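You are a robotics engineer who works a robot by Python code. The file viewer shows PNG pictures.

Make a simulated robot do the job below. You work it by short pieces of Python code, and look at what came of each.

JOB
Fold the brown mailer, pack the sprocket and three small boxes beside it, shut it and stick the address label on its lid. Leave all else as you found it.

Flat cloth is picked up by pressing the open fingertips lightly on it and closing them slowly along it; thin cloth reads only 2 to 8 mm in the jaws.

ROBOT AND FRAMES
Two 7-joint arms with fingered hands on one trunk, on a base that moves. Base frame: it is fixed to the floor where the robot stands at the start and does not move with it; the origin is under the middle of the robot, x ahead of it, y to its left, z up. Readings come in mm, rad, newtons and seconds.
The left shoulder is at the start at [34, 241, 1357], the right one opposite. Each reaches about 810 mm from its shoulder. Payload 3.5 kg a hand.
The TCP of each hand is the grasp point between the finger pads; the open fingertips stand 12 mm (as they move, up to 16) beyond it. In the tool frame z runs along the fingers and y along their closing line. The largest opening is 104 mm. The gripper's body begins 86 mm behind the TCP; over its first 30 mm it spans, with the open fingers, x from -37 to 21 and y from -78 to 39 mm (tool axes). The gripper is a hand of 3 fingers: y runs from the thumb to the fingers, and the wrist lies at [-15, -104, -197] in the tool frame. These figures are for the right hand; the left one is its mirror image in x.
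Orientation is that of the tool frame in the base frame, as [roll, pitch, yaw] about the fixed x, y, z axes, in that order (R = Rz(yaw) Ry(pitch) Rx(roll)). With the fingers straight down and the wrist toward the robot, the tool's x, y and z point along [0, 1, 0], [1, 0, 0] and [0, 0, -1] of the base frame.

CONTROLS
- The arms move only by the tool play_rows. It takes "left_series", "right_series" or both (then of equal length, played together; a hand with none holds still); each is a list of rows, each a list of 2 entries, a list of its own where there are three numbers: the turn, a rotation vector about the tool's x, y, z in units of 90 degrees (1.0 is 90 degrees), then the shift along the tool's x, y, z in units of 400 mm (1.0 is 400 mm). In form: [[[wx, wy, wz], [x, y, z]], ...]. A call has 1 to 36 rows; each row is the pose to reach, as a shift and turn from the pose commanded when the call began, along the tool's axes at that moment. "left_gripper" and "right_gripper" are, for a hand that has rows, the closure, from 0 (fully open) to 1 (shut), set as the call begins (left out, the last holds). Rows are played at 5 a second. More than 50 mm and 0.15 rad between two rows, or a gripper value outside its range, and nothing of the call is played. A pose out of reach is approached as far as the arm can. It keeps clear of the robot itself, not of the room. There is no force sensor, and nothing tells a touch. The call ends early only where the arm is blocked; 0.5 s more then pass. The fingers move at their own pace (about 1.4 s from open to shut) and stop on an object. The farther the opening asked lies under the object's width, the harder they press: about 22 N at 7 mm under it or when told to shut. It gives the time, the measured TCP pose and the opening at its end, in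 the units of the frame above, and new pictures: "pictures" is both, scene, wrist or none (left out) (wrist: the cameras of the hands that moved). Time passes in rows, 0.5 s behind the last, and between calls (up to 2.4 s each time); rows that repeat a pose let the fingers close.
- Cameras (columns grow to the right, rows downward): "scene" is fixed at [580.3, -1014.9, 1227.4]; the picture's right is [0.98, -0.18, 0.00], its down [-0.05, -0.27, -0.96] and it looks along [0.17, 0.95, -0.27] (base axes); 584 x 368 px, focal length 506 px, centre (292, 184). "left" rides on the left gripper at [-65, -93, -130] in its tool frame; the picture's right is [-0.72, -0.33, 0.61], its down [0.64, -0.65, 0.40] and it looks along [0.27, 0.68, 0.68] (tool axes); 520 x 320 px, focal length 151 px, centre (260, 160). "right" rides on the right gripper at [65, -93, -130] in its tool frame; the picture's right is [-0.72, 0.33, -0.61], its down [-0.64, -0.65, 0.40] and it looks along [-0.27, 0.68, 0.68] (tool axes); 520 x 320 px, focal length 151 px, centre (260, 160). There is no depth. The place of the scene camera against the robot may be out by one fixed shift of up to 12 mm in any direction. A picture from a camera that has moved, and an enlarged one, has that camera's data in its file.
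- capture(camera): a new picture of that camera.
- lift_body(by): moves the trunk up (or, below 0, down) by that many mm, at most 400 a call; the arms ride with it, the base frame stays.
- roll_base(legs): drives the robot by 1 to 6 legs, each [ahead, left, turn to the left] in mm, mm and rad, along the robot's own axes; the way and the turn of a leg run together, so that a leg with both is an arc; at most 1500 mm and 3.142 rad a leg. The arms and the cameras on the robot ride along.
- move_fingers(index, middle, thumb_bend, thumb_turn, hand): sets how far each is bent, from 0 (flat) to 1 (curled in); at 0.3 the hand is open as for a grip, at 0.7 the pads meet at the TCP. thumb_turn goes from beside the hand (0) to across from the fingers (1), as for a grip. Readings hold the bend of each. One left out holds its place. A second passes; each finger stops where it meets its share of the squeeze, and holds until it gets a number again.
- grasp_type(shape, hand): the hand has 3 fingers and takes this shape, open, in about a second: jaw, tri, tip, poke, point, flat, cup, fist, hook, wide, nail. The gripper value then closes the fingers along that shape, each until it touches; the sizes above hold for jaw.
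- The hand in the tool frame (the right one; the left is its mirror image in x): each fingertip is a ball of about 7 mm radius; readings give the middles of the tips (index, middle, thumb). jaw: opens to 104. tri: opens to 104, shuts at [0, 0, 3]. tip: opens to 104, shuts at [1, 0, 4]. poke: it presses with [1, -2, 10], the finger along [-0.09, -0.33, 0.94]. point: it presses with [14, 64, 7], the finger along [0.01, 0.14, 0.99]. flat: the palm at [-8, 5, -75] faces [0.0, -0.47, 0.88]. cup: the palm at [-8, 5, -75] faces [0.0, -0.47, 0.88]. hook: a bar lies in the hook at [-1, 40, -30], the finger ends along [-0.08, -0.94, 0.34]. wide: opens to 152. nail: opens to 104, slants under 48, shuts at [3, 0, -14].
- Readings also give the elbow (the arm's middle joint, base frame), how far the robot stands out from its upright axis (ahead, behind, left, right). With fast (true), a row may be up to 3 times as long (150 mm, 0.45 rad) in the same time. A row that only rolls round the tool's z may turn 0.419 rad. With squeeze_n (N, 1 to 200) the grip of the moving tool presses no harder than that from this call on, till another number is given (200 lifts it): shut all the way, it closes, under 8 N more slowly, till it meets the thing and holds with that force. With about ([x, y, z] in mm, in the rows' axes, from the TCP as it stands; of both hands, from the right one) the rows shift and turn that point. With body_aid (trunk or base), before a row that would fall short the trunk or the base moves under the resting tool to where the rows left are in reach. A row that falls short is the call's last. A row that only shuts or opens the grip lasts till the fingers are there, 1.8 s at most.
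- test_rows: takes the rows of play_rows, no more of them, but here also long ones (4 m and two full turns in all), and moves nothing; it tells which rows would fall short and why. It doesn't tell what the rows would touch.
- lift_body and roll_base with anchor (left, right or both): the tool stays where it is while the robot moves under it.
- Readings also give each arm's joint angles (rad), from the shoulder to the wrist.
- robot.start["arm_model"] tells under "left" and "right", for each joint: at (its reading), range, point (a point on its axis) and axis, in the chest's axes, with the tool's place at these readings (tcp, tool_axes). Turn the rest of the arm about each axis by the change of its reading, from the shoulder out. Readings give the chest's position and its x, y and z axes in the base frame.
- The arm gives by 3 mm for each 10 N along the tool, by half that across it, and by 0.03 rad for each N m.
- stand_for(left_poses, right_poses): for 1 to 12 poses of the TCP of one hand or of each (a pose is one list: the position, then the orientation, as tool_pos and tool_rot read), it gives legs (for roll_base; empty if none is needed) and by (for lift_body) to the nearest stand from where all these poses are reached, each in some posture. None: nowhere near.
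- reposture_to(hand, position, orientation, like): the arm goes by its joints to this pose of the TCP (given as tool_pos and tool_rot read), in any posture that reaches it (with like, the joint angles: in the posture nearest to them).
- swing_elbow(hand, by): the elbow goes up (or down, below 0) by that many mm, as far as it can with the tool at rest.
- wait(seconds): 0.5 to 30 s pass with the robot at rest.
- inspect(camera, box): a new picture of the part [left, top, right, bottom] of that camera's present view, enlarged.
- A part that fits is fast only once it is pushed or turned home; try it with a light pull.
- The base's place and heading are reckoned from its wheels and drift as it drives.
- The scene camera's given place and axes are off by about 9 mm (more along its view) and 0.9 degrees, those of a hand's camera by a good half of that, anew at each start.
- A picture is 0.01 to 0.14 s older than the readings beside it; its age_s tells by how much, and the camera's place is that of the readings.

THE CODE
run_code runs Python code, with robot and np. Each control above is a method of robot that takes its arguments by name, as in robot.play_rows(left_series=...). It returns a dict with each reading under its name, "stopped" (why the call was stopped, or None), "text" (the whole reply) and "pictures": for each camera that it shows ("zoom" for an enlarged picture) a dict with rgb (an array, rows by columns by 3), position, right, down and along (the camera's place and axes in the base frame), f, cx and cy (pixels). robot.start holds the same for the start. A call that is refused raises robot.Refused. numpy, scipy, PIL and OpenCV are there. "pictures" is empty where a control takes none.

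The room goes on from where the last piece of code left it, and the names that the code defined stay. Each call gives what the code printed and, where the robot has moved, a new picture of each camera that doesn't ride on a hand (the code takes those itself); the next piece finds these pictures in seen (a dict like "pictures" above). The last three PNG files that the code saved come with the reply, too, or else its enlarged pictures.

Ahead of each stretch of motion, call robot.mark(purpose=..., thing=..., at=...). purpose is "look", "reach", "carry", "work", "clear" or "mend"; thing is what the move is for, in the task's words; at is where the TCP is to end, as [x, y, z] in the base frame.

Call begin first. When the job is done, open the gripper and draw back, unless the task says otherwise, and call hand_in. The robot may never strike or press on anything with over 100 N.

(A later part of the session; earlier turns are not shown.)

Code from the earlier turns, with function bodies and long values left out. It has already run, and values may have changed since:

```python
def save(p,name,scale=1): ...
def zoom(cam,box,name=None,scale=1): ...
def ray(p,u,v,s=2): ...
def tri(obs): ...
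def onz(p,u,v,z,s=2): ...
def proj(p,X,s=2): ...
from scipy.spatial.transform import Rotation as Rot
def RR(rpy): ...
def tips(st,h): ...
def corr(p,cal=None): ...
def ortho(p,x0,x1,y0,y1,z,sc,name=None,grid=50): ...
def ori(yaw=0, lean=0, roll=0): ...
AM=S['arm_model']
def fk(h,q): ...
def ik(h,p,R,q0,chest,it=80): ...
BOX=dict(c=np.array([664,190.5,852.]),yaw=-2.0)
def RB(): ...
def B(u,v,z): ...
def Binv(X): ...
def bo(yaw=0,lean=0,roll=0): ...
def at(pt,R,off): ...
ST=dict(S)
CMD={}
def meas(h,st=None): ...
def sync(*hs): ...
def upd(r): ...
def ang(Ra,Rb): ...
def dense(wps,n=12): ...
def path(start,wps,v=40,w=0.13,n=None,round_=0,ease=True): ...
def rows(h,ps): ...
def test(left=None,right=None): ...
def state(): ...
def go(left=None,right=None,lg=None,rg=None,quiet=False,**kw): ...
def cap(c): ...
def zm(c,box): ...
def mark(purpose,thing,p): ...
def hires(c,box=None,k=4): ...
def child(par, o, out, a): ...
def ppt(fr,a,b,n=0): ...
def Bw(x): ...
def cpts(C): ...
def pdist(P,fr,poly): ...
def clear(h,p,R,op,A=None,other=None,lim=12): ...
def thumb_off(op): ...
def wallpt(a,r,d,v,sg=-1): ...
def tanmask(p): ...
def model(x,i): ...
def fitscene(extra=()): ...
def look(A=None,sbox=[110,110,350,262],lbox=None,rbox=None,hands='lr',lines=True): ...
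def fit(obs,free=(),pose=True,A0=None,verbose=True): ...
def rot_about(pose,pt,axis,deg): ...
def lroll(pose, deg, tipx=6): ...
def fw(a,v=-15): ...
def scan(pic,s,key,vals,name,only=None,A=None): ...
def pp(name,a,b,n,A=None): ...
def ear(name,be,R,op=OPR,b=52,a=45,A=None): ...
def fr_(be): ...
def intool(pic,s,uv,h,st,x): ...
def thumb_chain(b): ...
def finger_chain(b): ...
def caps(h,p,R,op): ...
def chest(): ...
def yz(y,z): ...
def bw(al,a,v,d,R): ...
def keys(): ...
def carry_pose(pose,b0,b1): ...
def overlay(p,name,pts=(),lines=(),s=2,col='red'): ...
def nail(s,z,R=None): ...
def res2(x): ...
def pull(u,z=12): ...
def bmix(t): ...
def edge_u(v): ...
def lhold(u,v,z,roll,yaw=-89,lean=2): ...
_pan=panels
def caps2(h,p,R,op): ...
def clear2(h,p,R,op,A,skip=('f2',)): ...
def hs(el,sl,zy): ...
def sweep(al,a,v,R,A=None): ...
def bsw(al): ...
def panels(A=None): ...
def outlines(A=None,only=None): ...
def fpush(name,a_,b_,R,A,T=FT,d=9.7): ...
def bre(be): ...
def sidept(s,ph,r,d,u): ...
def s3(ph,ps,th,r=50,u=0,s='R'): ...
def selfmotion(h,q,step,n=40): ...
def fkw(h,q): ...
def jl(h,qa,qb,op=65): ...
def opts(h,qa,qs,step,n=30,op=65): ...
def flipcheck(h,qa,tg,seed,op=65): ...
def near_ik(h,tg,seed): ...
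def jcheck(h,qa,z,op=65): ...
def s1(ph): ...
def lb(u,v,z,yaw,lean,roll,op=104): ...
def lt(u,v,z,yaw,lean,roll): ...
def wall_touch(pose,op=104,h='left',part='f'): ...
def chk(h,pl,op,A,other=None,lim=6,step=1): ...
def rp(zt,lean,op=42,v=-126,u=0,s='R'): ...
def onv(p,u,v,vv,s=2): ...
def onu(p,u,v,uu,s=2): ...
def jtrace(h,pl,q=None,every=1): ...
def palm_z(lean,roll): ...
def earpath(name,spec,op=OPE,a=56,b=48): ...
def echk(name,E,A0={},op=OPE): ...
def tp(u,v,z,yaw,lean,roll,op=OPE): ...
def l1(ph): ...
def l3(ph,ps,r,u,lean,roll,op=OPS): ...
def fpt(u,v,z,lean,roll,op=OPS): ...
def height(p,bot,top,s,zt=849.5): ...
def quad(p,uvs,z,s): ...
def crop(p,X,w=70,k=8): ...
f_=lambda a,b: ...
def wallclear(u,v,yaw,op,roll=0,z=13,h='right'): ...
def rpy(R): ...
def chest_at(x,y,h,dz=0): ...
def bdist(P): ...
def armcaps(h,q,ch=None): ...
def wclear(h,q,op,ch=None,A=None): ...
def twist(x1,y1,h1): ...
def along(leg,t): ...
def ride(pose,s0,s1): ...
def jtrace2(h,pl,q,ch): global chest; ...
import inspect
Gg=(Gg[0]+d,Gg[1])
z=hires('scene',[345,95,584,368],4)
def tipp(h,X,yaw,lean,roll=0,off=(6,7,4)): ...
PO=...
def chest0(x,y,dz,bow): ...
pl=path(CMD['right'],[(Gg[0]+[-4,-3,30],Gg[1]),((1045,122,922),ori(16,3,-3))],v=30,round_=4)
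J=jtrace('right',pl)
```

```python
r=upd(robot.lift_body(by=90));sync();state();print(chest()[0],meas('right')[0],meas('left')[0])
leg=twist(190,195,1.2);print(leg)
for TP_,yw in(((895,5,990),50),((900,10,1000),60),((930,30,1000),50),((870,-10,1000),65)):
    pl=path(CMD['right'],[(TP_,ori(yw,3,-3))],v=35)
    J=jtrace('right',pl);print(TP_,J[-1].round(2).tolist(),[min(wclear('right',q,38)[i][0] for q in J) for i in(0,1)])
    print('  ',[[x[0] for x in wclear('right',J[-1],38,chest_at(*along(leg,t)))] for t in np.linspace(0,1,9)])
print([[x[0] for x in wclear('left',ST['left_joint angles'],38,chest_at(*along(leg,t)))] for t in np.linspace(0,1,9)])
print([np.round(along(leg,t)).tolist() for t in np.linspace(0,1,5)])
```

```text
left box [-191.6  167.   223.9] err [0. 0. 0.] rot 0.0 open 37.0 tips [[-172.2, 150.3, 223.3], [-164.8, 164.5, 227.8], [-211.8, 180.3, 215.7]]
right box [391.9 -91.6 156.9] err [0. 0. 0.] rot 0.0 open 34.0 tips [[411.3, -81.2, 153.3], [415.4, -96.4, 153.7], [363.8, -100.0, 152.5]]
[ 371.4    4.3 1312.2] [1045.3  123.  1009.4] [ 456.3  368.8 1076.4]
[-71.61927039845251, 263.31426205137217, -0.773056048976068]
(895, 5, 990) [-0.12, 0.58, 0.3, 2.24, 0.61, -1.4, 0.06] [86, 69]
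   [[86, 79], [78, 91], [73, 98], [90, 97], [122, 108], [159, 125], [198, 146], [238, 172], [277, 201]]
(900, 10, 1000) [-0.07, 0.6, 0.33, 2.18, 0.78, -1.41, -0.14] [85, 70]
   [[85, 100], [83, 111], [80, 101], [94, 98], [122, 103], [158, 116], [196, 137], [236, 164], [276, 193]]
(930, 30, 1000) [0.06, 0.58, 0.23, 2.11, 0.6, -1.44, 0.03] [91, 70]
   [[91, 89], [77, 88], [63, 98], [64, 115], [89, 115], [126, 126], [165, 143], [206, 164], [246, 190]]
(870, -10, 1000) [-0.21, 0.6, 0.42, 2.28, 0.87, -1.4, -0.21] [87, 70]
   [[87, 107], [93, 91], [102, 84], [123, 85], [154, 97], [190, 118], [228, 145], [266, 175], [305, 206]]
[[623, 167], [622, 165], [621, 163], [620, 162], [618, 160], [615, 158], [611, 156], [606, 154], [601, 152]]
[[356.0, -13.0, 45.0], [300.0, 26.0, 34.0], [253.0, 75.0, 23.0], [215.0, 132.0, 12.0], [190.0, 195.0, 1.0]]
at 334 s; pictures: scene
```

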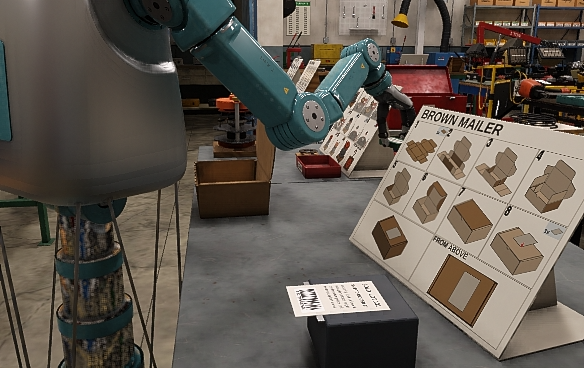

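```python
pl=path(CMD['right'],[((920,22,1000),ori(58,3,-3))],v=35)
mark('carry','third small box (green)',B(37,45,13))
go(right=pl,quiet=True)
r=upd(robot.roll_base(legs=[leg]));sync();state();print(ST['robot x, y, heading'],meas('right')[0],meas('left')[0],chest()[0])
o=look()
```

```text
left box [-124.1  198.2  225.9] err [0. 0. 0.] rot 0.0 open 37.0 tips [[-121.7, 172.7, 225.3], [-106.5, 177.8, 229.8], [-129.4, 221.8, 217.8]]
right box [ -42.8 -376.1  150.4] err [0. 0. 0.] rot 0.0 open 33.2 tips [[-23.5, -365.9, 148.4], [-19.8, -382.8, 147.5], [-72.5, -384.5, 145.9]]
[186.5, 200.7, 0.029] [ 616.9 -170.9 1002.9] [ 523.1  401.5 1078.4] [ 210.8  197.5 1313.8]
at 338 s; pictures: scene, c.png, a.png, b.png
```

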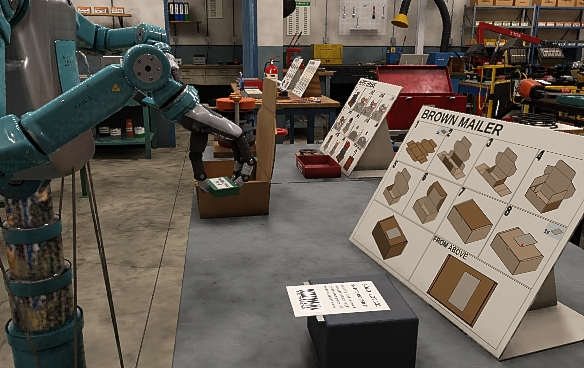

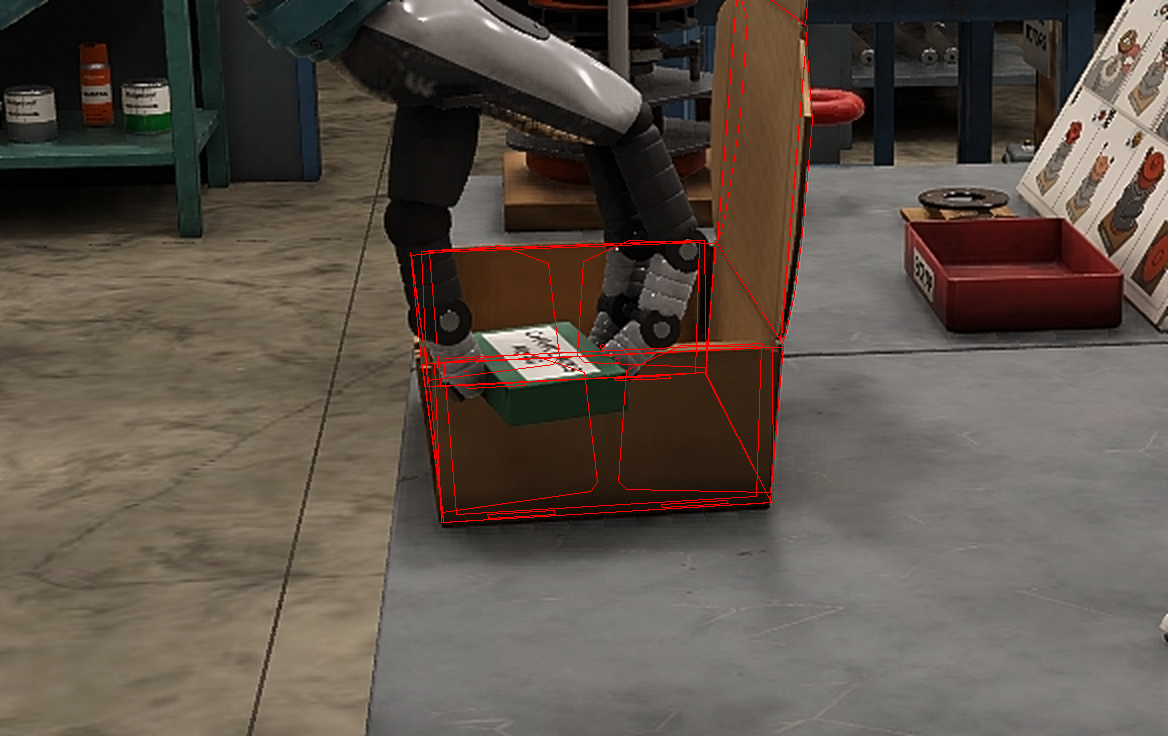

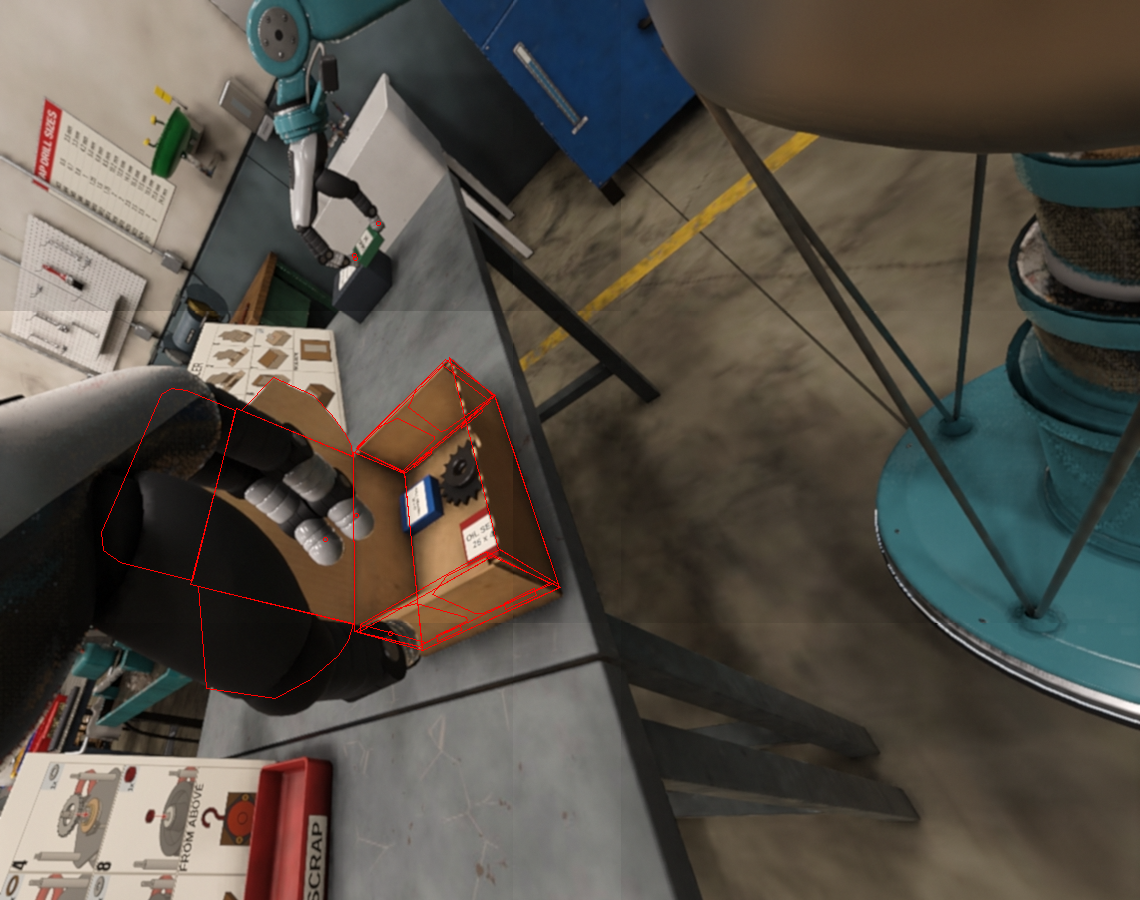

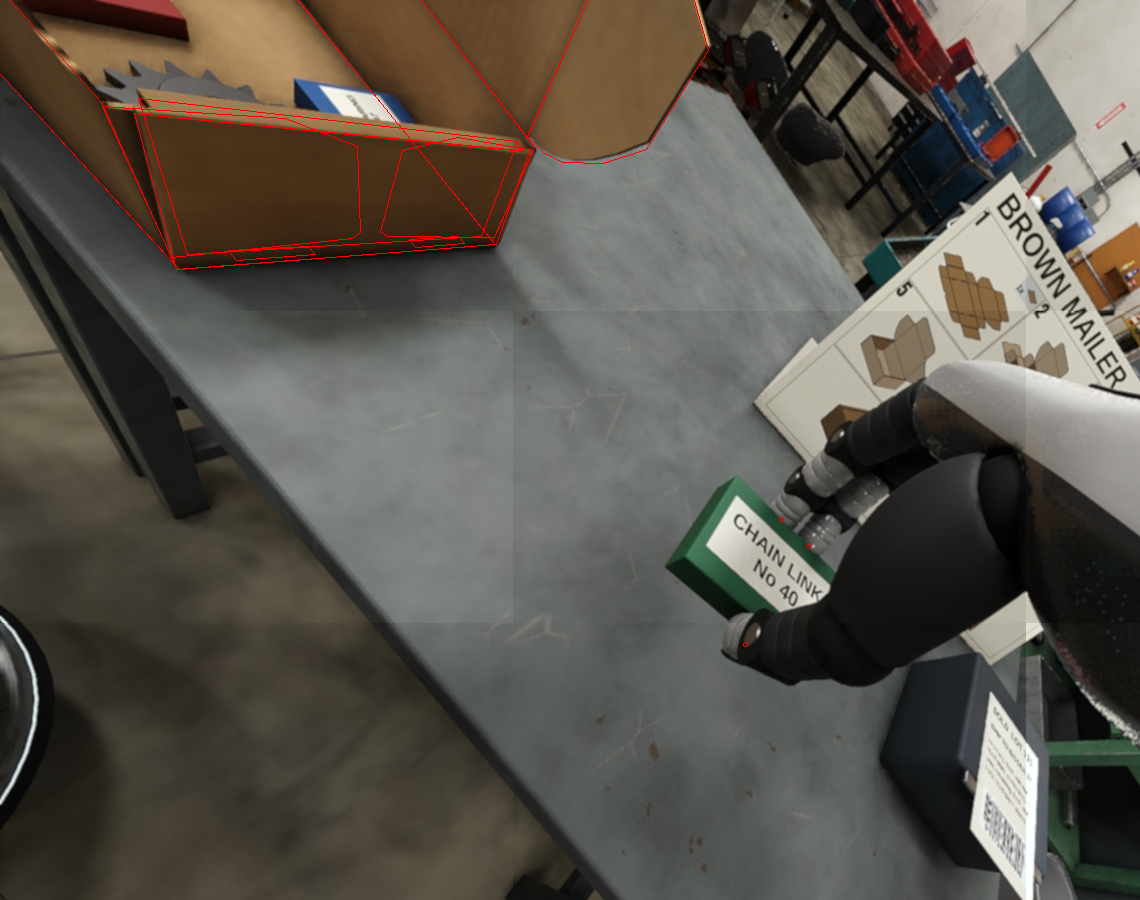

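```python
LAB0=hires('right',[280,200,400,320],6);save(LAB0,'c.png',1)
Rg=Rot.from_euler('z',91.25-9.8,degrees=True).as_matrix()@Gg[1]
off=Gg[1].T@(np.array([1128.2,191.2,857.2])-np.array([1129.6,193.3,863.6]));print(off)
PG=at(B(38,38,7.8),Rg,off);HV=(PG[0]+RB()@[-8,0,62],Rg)
pl=path(CMD['right'],[((B(-10,-170,135)),ori(55,3,-3)),(B(18,10,122),Rg),HV],v=42,round_=6)
chk('right',pl+[PG],36,None,lim=22);print(clear('right',*PG,56,lim=25))
test(right=pl+[PG]);J=jtrace('right',pl+[PG]);print(J[-1].round(2),[wclear('right',q,36)[1] for q in J[::2]])
print([Binv(p).round().tolist() for p,R in pl])
```

```text
[-1.5 -2.   6.4]
13 [36. 40. 14.] {'base': ('t2', 1), 'BL': ('f', 17), 'lid': ('wrist', 12), 'tuck': ('wrist', 18), 'SL': ('f', 20), 'L2': ('f', 11), 'table': ('t2', 4)}
{'base': ('t2', 1), 'Bk': ('f', 22), 'BL': ('f', 13), 'lid': ('wrist', 12), 'DR': ('wrist', 25), 'tuck': ('wrist', 18), 'SL': ('f', 16), 'L1': ('f', 20), 'L2': ('f', 7), 'table': ('t2', 4)}
every row is in reach
right fingertips at the last pose, as now bent (base frame): [[681.0, 268.0, 863.0], [698.0, 269.0, 863.0], [689.0, 216.0, 862.0]]
[ 0.8 -0.1 -0.7  0.9  1.  -1.1 -1.2] [(167, 'DR', 'f'), (98, 'DR', 'f'), (51, 'DR', 'f'), (42, 'R1', 'f'), (38, 'R1', 't2'), (36, 'tuck', 'fore'), (16, 'tuck', 'fore')]
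[[-40.0, -358.0, 149.0], [-34.0, -321.0, 146.0], [-28.0, -285.0, 144.0], [-23.0, -249.0, 141.0], [-17.0, -212.0, 138.0], [-11.0, -176.0, 135.0], [-5.0, -140.0, 133.0], [0.0, -104.0, 130.0], [6.0, -68.0, 128.0], [11.0, -32.0, 125.0], [17.0, 4.0, 122.0], [24.0, 29.0, 93.0], [28.0, 40.0, 76.0]]
at 338 s; pictures: scene, c.png
```

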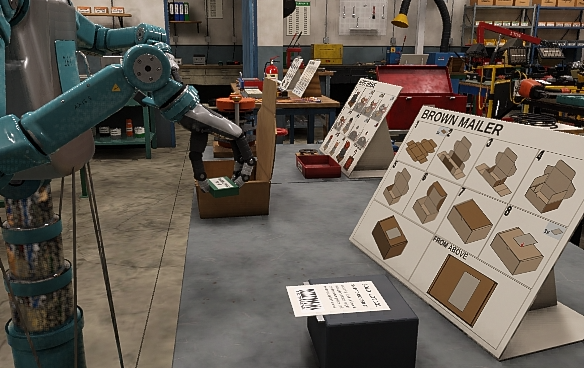

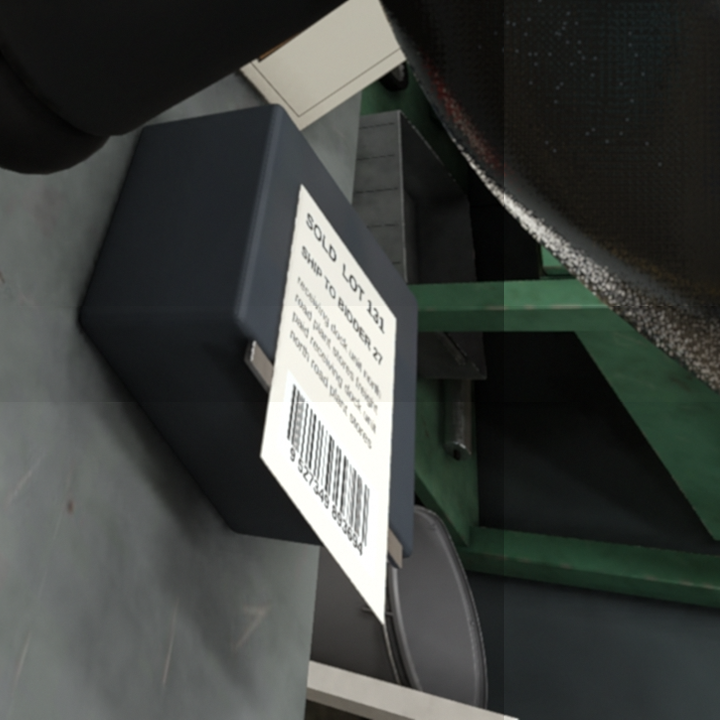

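```python
print(wclear('right',J[-1],36))
mark('carry','third small box (green)',PG[0])
go(right=pl)
o=look(hands='r',rbox=[60,20,360,280],sbox=[120,20,380,240])
```

```text
[(290, 'board', 'fore'), (1, 'base', 't2')]
left box [-122.9  200.8  224.9] err [ 1.2  2.6 -1. ] rot 0.0 open 37.0 tips [[-120.5, 175.3, 224.3], [-105.2, 180.4, 228.8], [-128.2, 224.4, 216.8]]
right box [27.9 41.9 75.5] err [-0.3  2.1 -0.7] rot 0.3 open 33.0 tips [[22.1, 62.9, 73.2], [39.4, 62.8, 72.3], [29.1, 11.9, 71.3]]
at 341 s; pictures: scene, c.png, b.png
```

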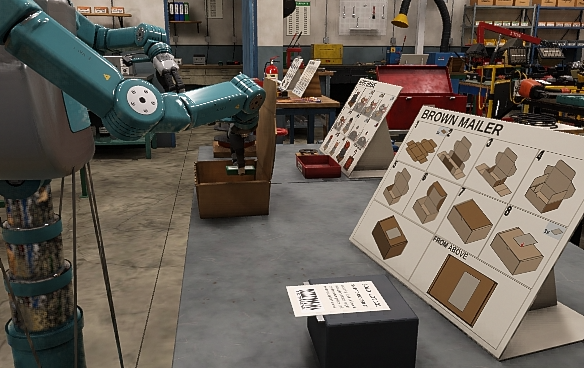

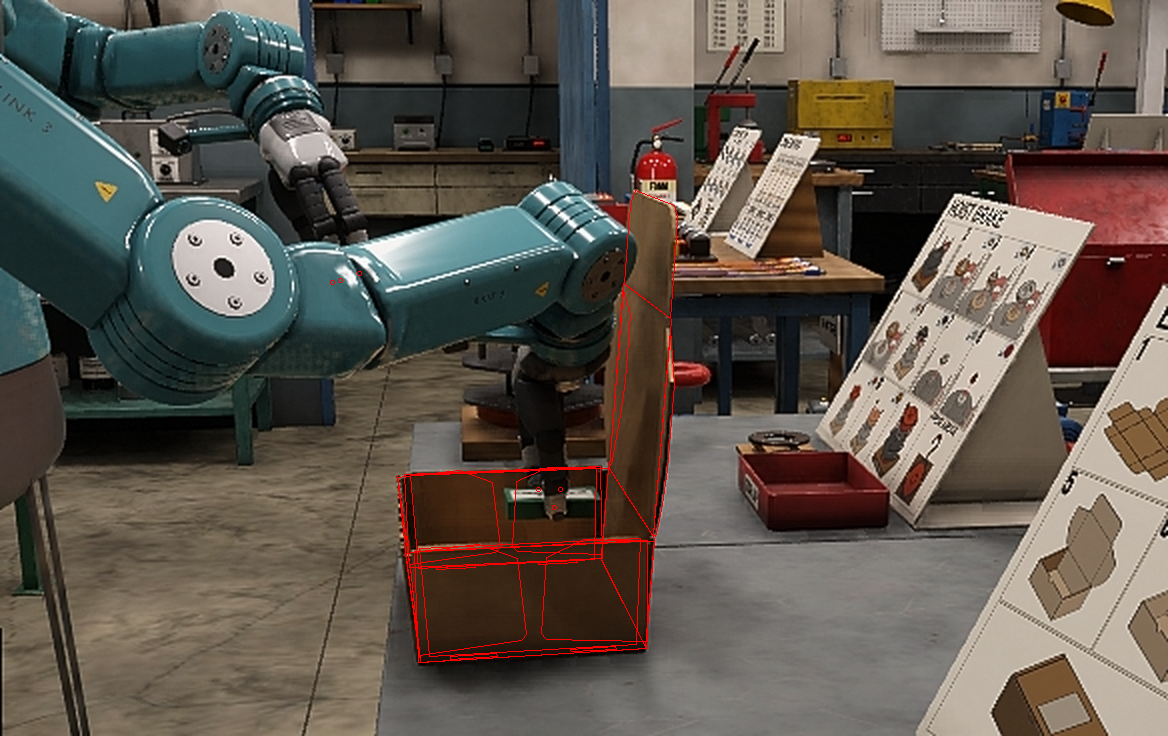

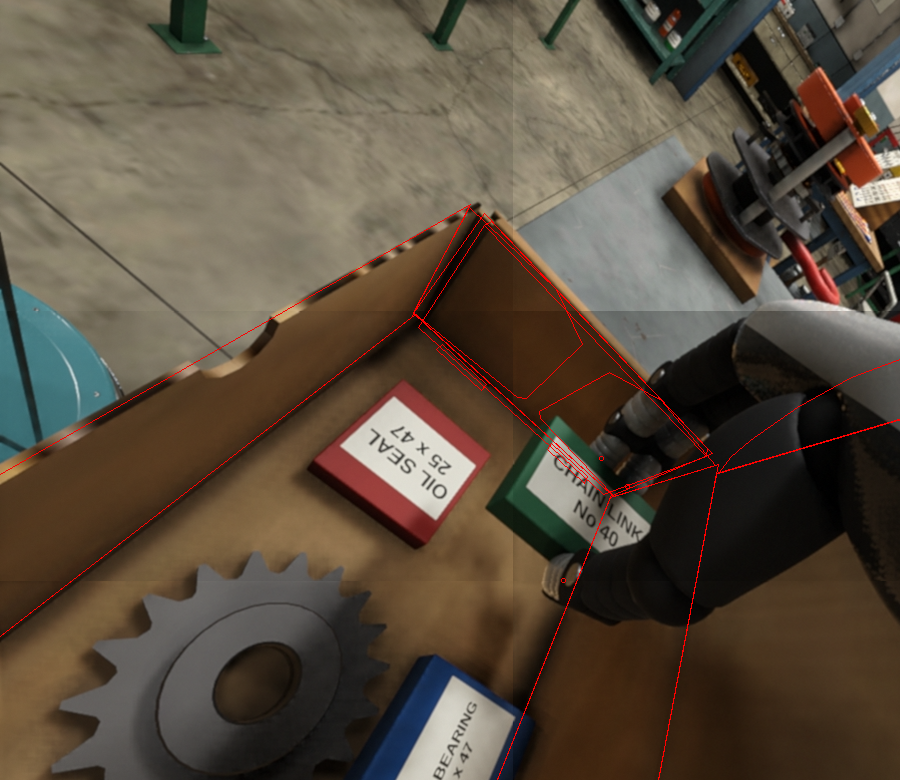

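```python
p=corr(o['r']);zb=BOX['c'][2]
print('red top',[Binv(onz(p,*q,zb+12,1)).round(1).tolist() for q in[(403,380),(490,453),(428,538),(317,458)]])
print('red bottom',[Binv(onz(p,*q,zb+1,1)).round(1).tolist() for q in[(418,548),(308,470)]])
print('blue',[Binv(onz(p,*q,zb+17,1)).round(1).tolist() for q in[(437,656),(533,718)]],[Binv(onz(p,*q,zb+1,1)).round(1).tolist() for q in[(420,657)]])
zt=meas('right')[0][2]-1.5
print('green top',[Binv(onz(p,*q,zt,1)).round(1).tolist() for q in[(555,417),(501,502),(655,512)]],'bot',Binv(onz(p,487,508,zt-12,1)))
print('fl corner',Binv(onz(p,417,318,zb+1,1)))
s=corr(o['s'])
print([Binv(onv(s,*q,v,2)).round(1) if False else None for q,v in []])
for q,v in(((509,503),18),((598,500),18),((510,518),18),((598,515),18)):
    o_,d_=ray(s,*q,2);ob=Binv(o_);db=d_@RB();print((ob+db*(v-ob[1])/db[1]).round(1))
```

```text
red top [[-56.0, 72.3, 12.0], [-3.7, 72.8, 12.0], [-4.1, 21.3, 12.0], [-56.2, 20.6, 12.0]]
red bottom [[-2.9, 20.0, 1.0], [-56.0, 19.3, 1.0]]
blue [[23.0, -13.5, 17.0], [71.4, -13.3, 17.0]] [[22.9, -13.1, 1.0]]
green top [[-4.1, 61.6, 74.0], [-4.5, 18.2, 74.0], [55.5, 61.1, 74.0]] bot [-3.9 20.3 62. ]
fl corner [-74.9 115.3   1. ]
[]
[-4.3 18.  74.4]
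[62.4 18.  73.8]
[-3.9 18.  62.9]
[62.3 18.  62.1]
at 341 s; pictures: none, as the robot has not moved
```

```python
PG=(B(35,39,12.8),Rg)
pl=path(CMD['right'],[(B(34.5,39,45),Rg),PG],v=20)
mark('carry','third small box (green)',PG[0])
go(right=pl)
o=look(hands='r',rbox=[60,20,360,280],sbox=[120,20,380,240],lines=False)
```

```text
left box [-123.4  200.7  225.1] err [ 0.7  2.5 -0.8] rot 0.0 open 37.0 tips [[-121.0, 175.2, 224.5], [-105.7, 180.3, 229.0], [-128.7, 224.3, 217.0]]
right box [34.4 41.4 13.7] err [-0.7  2.4  0.9] rot 0.2 open 33.0 tips [[28.7, 62.5, 11.4], [45.9, 62.4, 10.5], [35.8, 10.0, 9.1]]
at 342 s; pictures: scene, c.png, b.png
```

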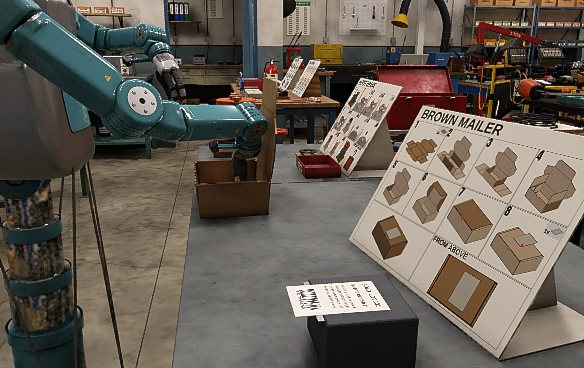

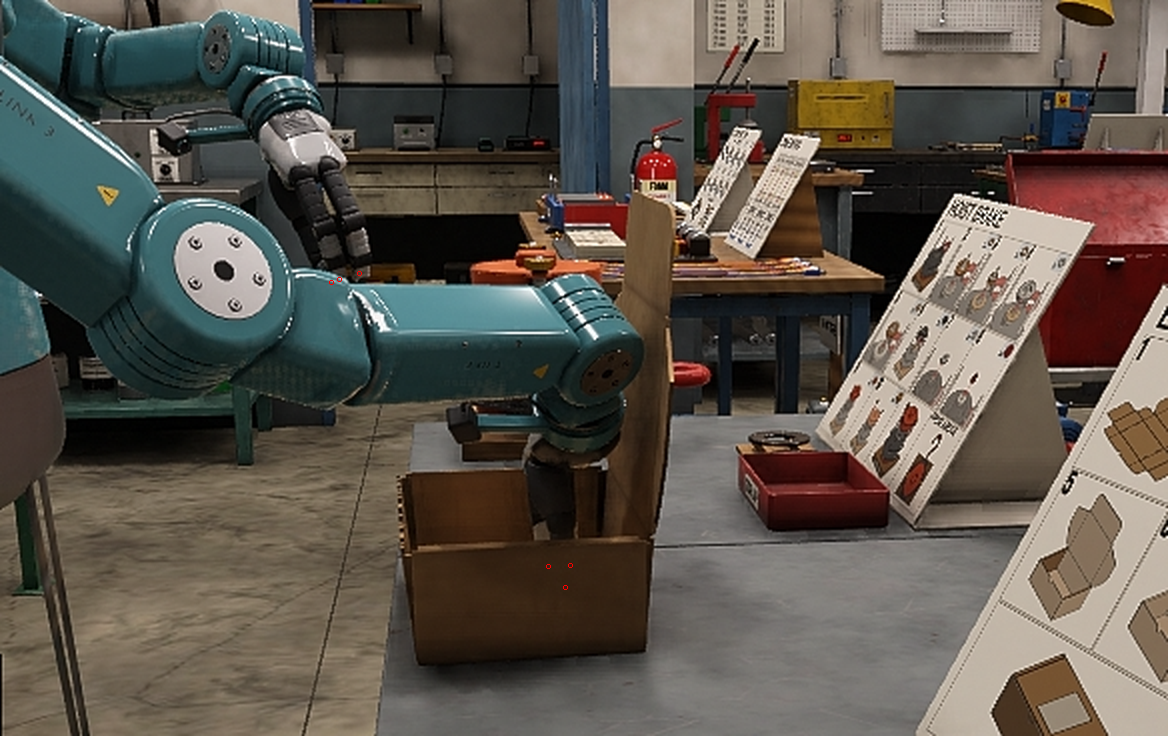

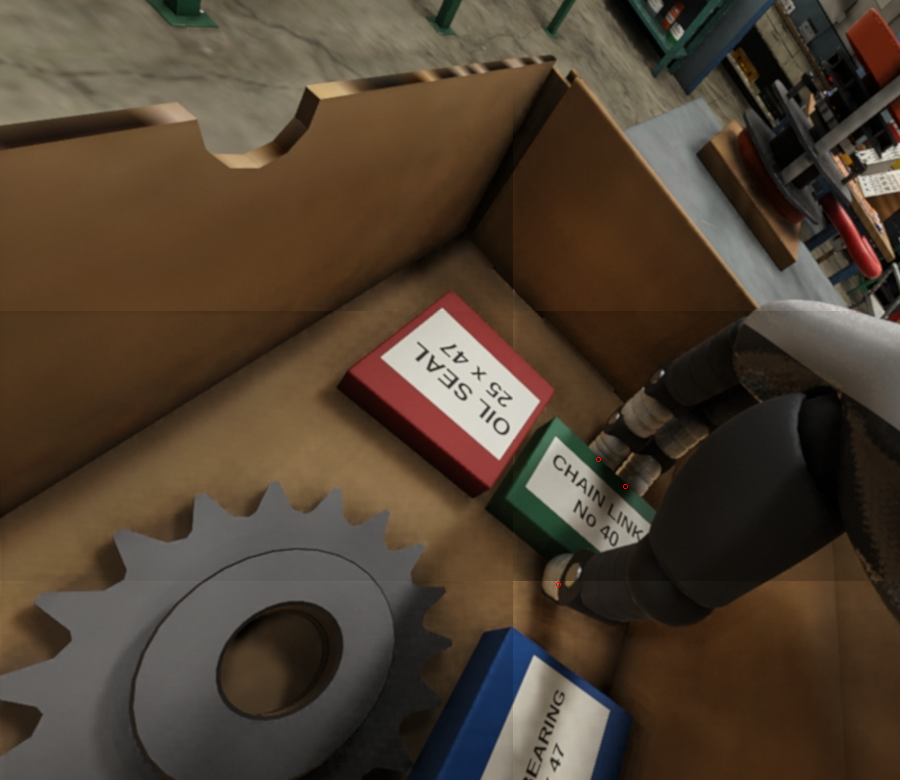

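```python
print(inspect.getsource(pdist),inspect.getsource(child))
up=path(CMD['right'],[(B(31,39,45),Rg),(B(15,35,115),Rg)],v=35)
mark('clear','third small box (green)',up[-1][0])
go(right=[CMD['right']]*2+up,rg=0.48)
o=look(hands='lr',rbox=[60,20,360,280],sbox=[120,20,380,240],lines=True)
```

```text
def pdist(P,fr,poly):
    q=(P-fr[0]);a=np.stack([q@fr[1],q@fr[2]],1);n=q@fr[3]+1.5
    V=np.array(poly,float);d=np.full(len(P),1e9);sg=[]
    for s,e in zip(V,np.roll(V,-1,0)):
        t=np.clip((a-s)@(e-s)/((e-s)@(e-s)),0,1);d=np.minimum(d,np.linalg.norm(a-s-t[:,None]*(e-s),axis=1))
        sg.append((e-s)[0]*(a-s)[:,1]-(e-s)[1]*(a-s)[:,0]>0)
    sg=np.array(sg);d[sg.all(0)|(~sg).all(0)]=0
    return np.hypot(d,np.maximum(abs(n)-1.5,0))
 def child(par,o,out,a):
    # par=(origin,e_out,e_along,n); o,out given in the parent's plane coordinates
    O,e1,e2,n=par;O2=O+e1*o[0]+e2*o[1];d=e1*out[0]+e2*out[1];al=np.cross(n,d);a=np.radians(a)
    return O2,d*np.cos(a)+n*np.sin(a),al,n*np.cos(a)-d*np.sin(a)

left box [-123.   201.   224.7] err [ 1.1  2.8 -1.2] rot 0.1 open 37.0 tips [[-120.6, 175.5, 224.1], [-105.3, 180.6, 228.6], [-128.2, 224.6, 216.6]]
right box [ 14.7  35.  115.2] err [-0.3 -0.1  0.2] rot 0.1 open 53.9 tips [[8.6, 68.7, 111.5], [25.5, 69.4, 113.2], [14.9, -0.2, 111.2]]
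at 345 s; pictures: scene, c.png, a.png, b.png
```

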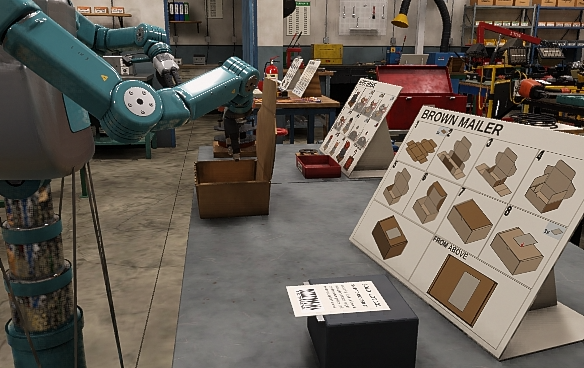

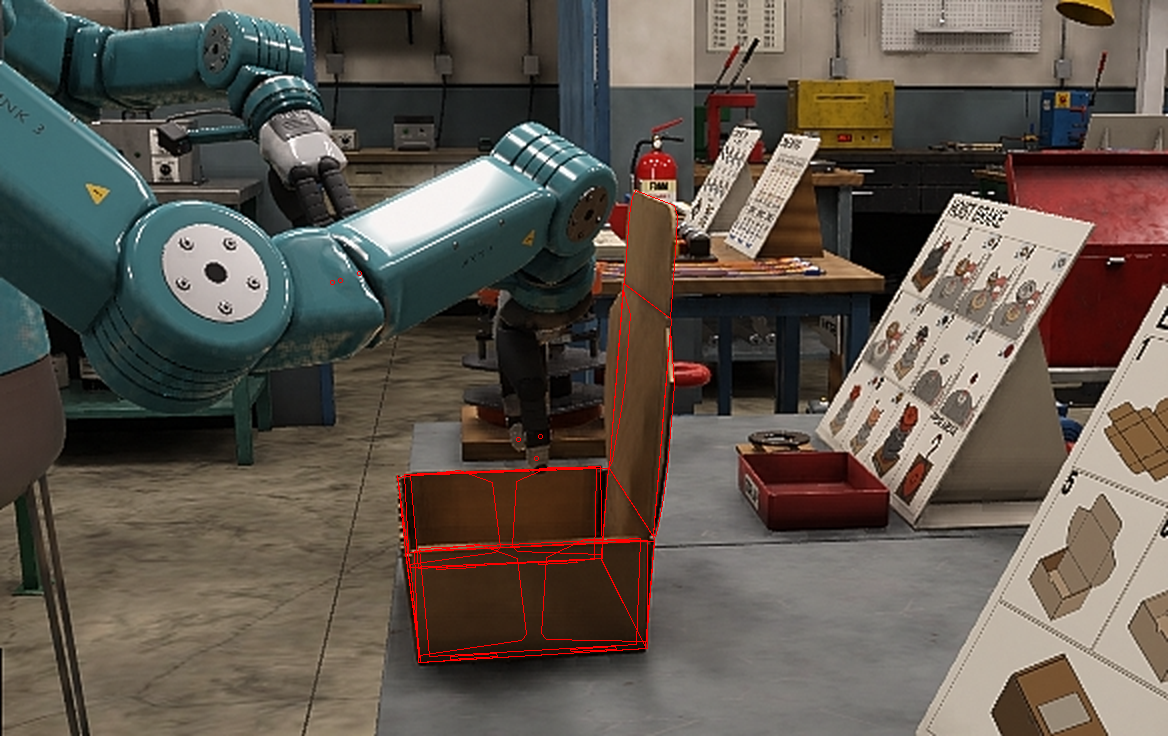

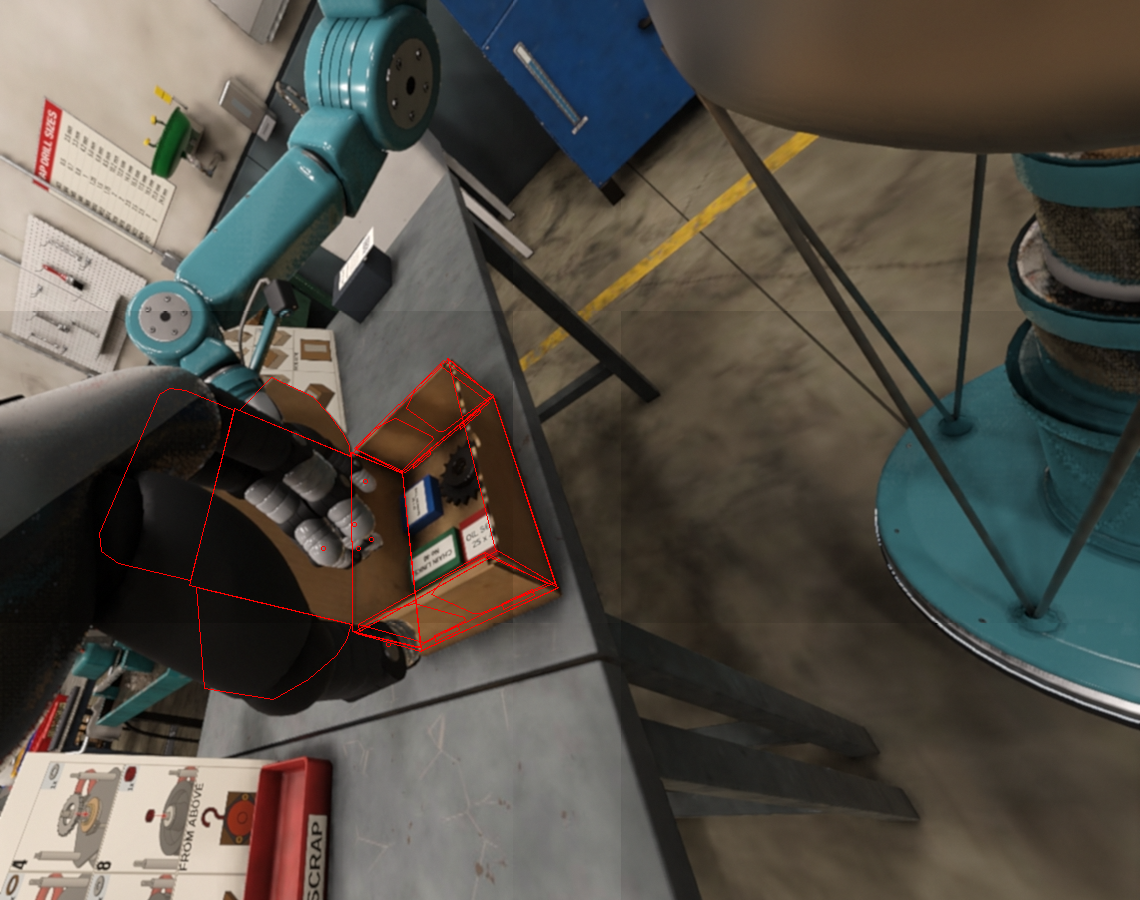

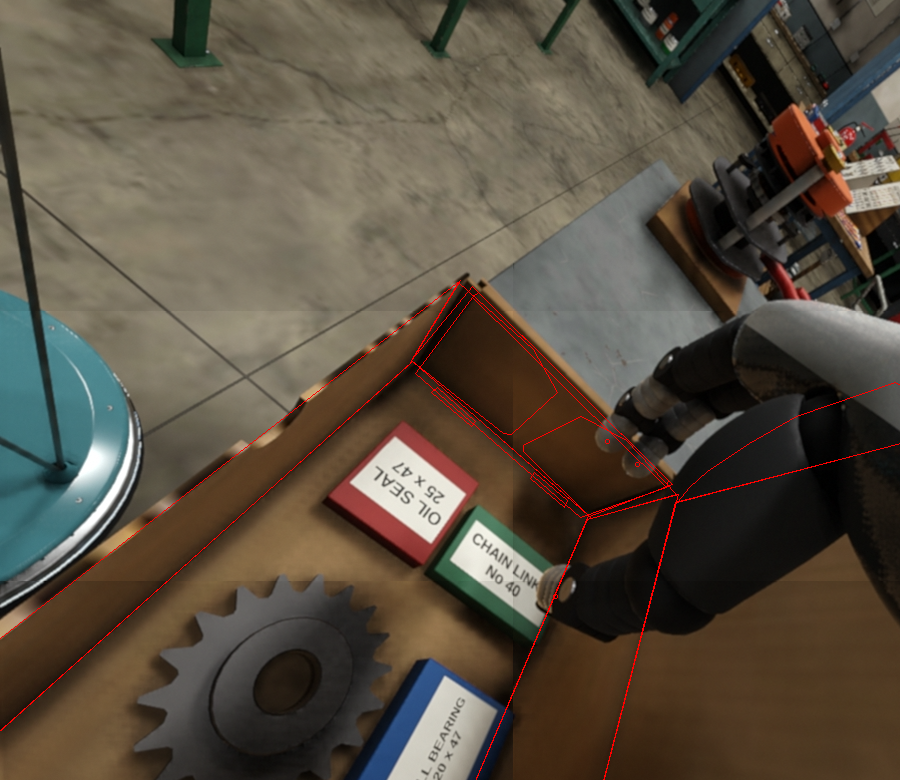

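```python
def pd(h,ps,op,name,A):
    N,P,Rr=cpts(caps2(h,*ps,op));fr,poly=panels(A)[name];d=pdist(Binv(P),fr,poly)-Rr;i=d.argmin();q=Binv(P[i])-fr[0]
    return d[i],N[i],np.round([q@fr[1],q@fr[2]])
def touch(h,ps,op,name,A,dirn,gap=0):
    dirn=np.asarray(dirn)/np.linalg.norm(dirn);p=ps[0]-dirn*40
    for _ in range(200):
        d=pd(h,(p,ps[1]),op,name,A)[0]-gap
        if d<0.05: break
        p=p+dirn*max(d*0.9,.05)
    return p,ps[1]
def nrm(name,A): return RB()@panels(A)[name][0][3]
A_={'lid':1.5}
def tuckR(th,gap=0,a=54,v=25,lean=15):
    A={**A_,'tuck':th};return touch('right',at(pp('tuck',a,v,-11,A),bo(78,lean,0),[0,0,4]),0,'tuck',A,nrm('tuck',A),gap)
LS=touch('left',tipp('left',pp('lid',104,38,8,A_),48,72),0,'lid',A_,-nrm('lid',A_))
print(Binv(LS[0]),pd('left',LS,0,'lid',A_))
for th in (0,20,45,70,97):
    ps=tuckR(th);A={**A_,'tuck':th};print(th,Binv(ps[0]).round(),pd('right',ps,0,'tuck',A),clear('right',*ps,0,A,other=('left',*LS,0),lim=15),clear('left',*LS,0,A,lim=25))
print(np.round(ST['left_joint angles'],2),np.round(ST['right_joint angles'],2))
```

```text
[ 70.6  46.4 175.3] (np.float64(0.02799852911094991), 'f2', array([103.,  49.]))
0 [120.  24. 281.] (np.float64(0.008779355782570164), 't1', array([ 75., -13.])) {'tuck': ('t1', 0)} {'lid': ('f', 0), 'tuck': ('f', 13)}
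20 [ 95.  24. 285.] (np.float64(0.03305953408316675), 't1', array([62., -3.])) {'tuck': ('t1', 0)} {'lid': ('f', 0), 'tuck': ('f', 13)}
45 [ 67.  24. 278.] (np.float64(0.03689992645178819), 't1', array([63., -3.])) {'tuck': ('t1', 0), 'hand': ('f', 'f', 39)} {'lid': ('f', 0), 'tuck': ('f', 9)}
70 [ 49.  24. 262.] (np.float64(0.0374493062079182), 't2', array([54., 17.])) {'tuck': ('t2', 0), 'hand': ('f', 'f', 25)} {'lid': ('f', 0), 'tuck': ('f', 1)}
97 [ 38.  24. 238.] (np.float64(0.0380015984258808), 't2', array([56., 17.])) {'tuck': ('t2', 0), 'hand': ('f', 'f', 8)} {'lid': ('f', 0), 'tuck': ('f', -10)}
[ 0.3  1.3 -0.4  2.4  1.5 -0.8 -0.5] [ 0.8  0.1 -0.7  1.3  1.  -1.4 -0.8]
at 345 s; pictures: none, as the robot has not moved
```

```python
def tuckR(th,gap=0,a=55,v=25,lean=15):
    A={**A_,'tuck':th};return touch('right',at(pp('tuck',a,v,-11,A),bo(88,lean,3),[0,0,4]),0,'tuck',A,nrm('tuck',A),gap)
T0=tuckR(0,gap=9);Rt=T0[1]
pr=path(CMD['right'],[(B(40,28,270),Rt),(B(70,25,325),Rt),(B(124,24,326),Rt),T0],v=40,round_=4)
Lp=(LS[0]-RB()@[42,-50,0],LS[1])
pL=path(CMD['left'],[Lp,LS],n=len(pr),round_=6)
print(len(pr),np.degrees(ang(CMD['left'][1],LS[1])))
for a,b in zip(pL,pr):
    print(Binv(a[0]).round(),Binv(b[0]).round(),clear('right',*b,20,None,other=('left',*a,10),lim=15),clear('left',*a,10,None,lim=15))
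test(pL,pr)
for h,pl in(('left',pL),('right',pr)):
    J=jtrace(h,pl);print(h,J[::3].round(2).tolist(),J[-1].round(2).tolist(),min(wclear(h,q,0)[1] for q in J[:-2]))
```

```text
9 62.90894349671801
[-113.  191.  222.] [ 18.  34. 135.] {} {}
[-90. 176. 215.] [ 24.  32. 174.] {} {}
[-67. 160. 207.] [ 31.  31. 213.] {} {}
[-45. 145. 200.] [ 37.  29. 252.] {} {}
[-22. 130. 192.] [ 50.  27. 288.] {} {}
[  1. 115. 185.] [ 69.  25. 323.] {} {}
[ 23. 100. 177.] [108.  24. 326.] {'tuck': ('t2', 12)} {}
[ 54.  66. 175.] [124.  24. 301.] {'tuck': ('f', 6)} {}
[ 71.  46. 175.] [124.  24. 281.] {'tuck': ('f', 4)} {'lid': ('f', 2)}
every row is in reach
left fingertips at the last pose, as now bent (base frame): [[725.0, 243.0, 1050.0], [737.0, 255.0, 1050.0], [718.0, 260.0, 1002.0]]
right fingertips at the last pose, as now bent (base frame): [[770.0, 268.0, 1139.0], [787.0, 268.0, 1138.0], [774.0, 201.0, 1122.0]]
left [[0.29, 1.32, -0.44, 2.39, 1.48, -0.68, -0.55], [0.08, 0.91, -0.37, 2.1, 1.82, -0.43, -1.15], [0.08, 0.23, -0.13, 1.62, 2.2, -0.75, -1.86]] [0.24, 0.08, -0.18, 1.4, 2.18, -0.75, -1.96] (49, 'lid', 'f')
right [[0.85, 0.1, -0.72, 1.34, 1.08, -1.38, -0.84], [1.0, 0.09, -0.55, 1.34, 1.26, -1.51, -0.74], [1.35, -0.02, -0.49, 0.78, 1.33, -1.54, -0.95]] [1.37, -0.06, -0.5, 0.55, 1.33, -1.47, -1.12] (15, 'tuck', 't2')
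at 345 s; pictures: scene
```

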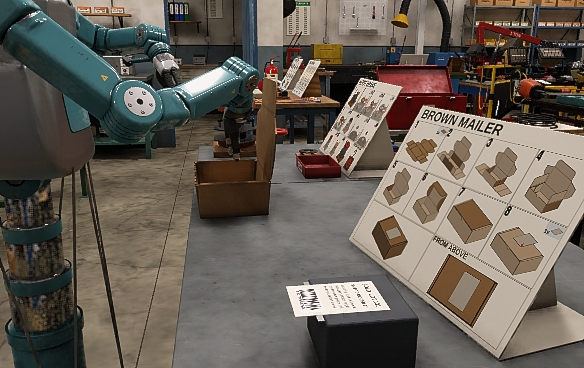

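```python
pr=path(CMD['right'],[(B(40,28,270),Rt),(B(70,25,327),Rt),(B(126,24,328),Rt),T0],v=33,round_=4)
LS=(LS[0]-RB()@[1,0,0],LS[1])
pL=path(CMD['left'],[Lp,LS],n=len(pr),round_=6)
mark('reach','tuck flap of the mailer',T0[0])
go(pL,pr,lg=0.99,rg=0.99,squeeze_n=20)
o=look(hands='lr',sbox=[140,20,380,240],lbox=[100,0,460,300],rbox=[60,20,420,320])
```

```text
left box [ 70.4  47.7 174.5] err [ 0.8  1.3 -0.8] rot 0.2 open 0.0 tips [[66.8, 38.3, 175.2], [80.8, 51.4, 174.9], [70.5, 47.6, 172.1]]
right box [125.5  24.5 278.5] err [ 1.3  0.6 -3. ] rot 0.2 open 0.0 tips [[120.0, 28.9, 276.1], [137.4, 25.5, 275.2], [125.8, 20.7, 274.6]]
at 348 s; pictures: scene, c.png, a.png, b.png
```

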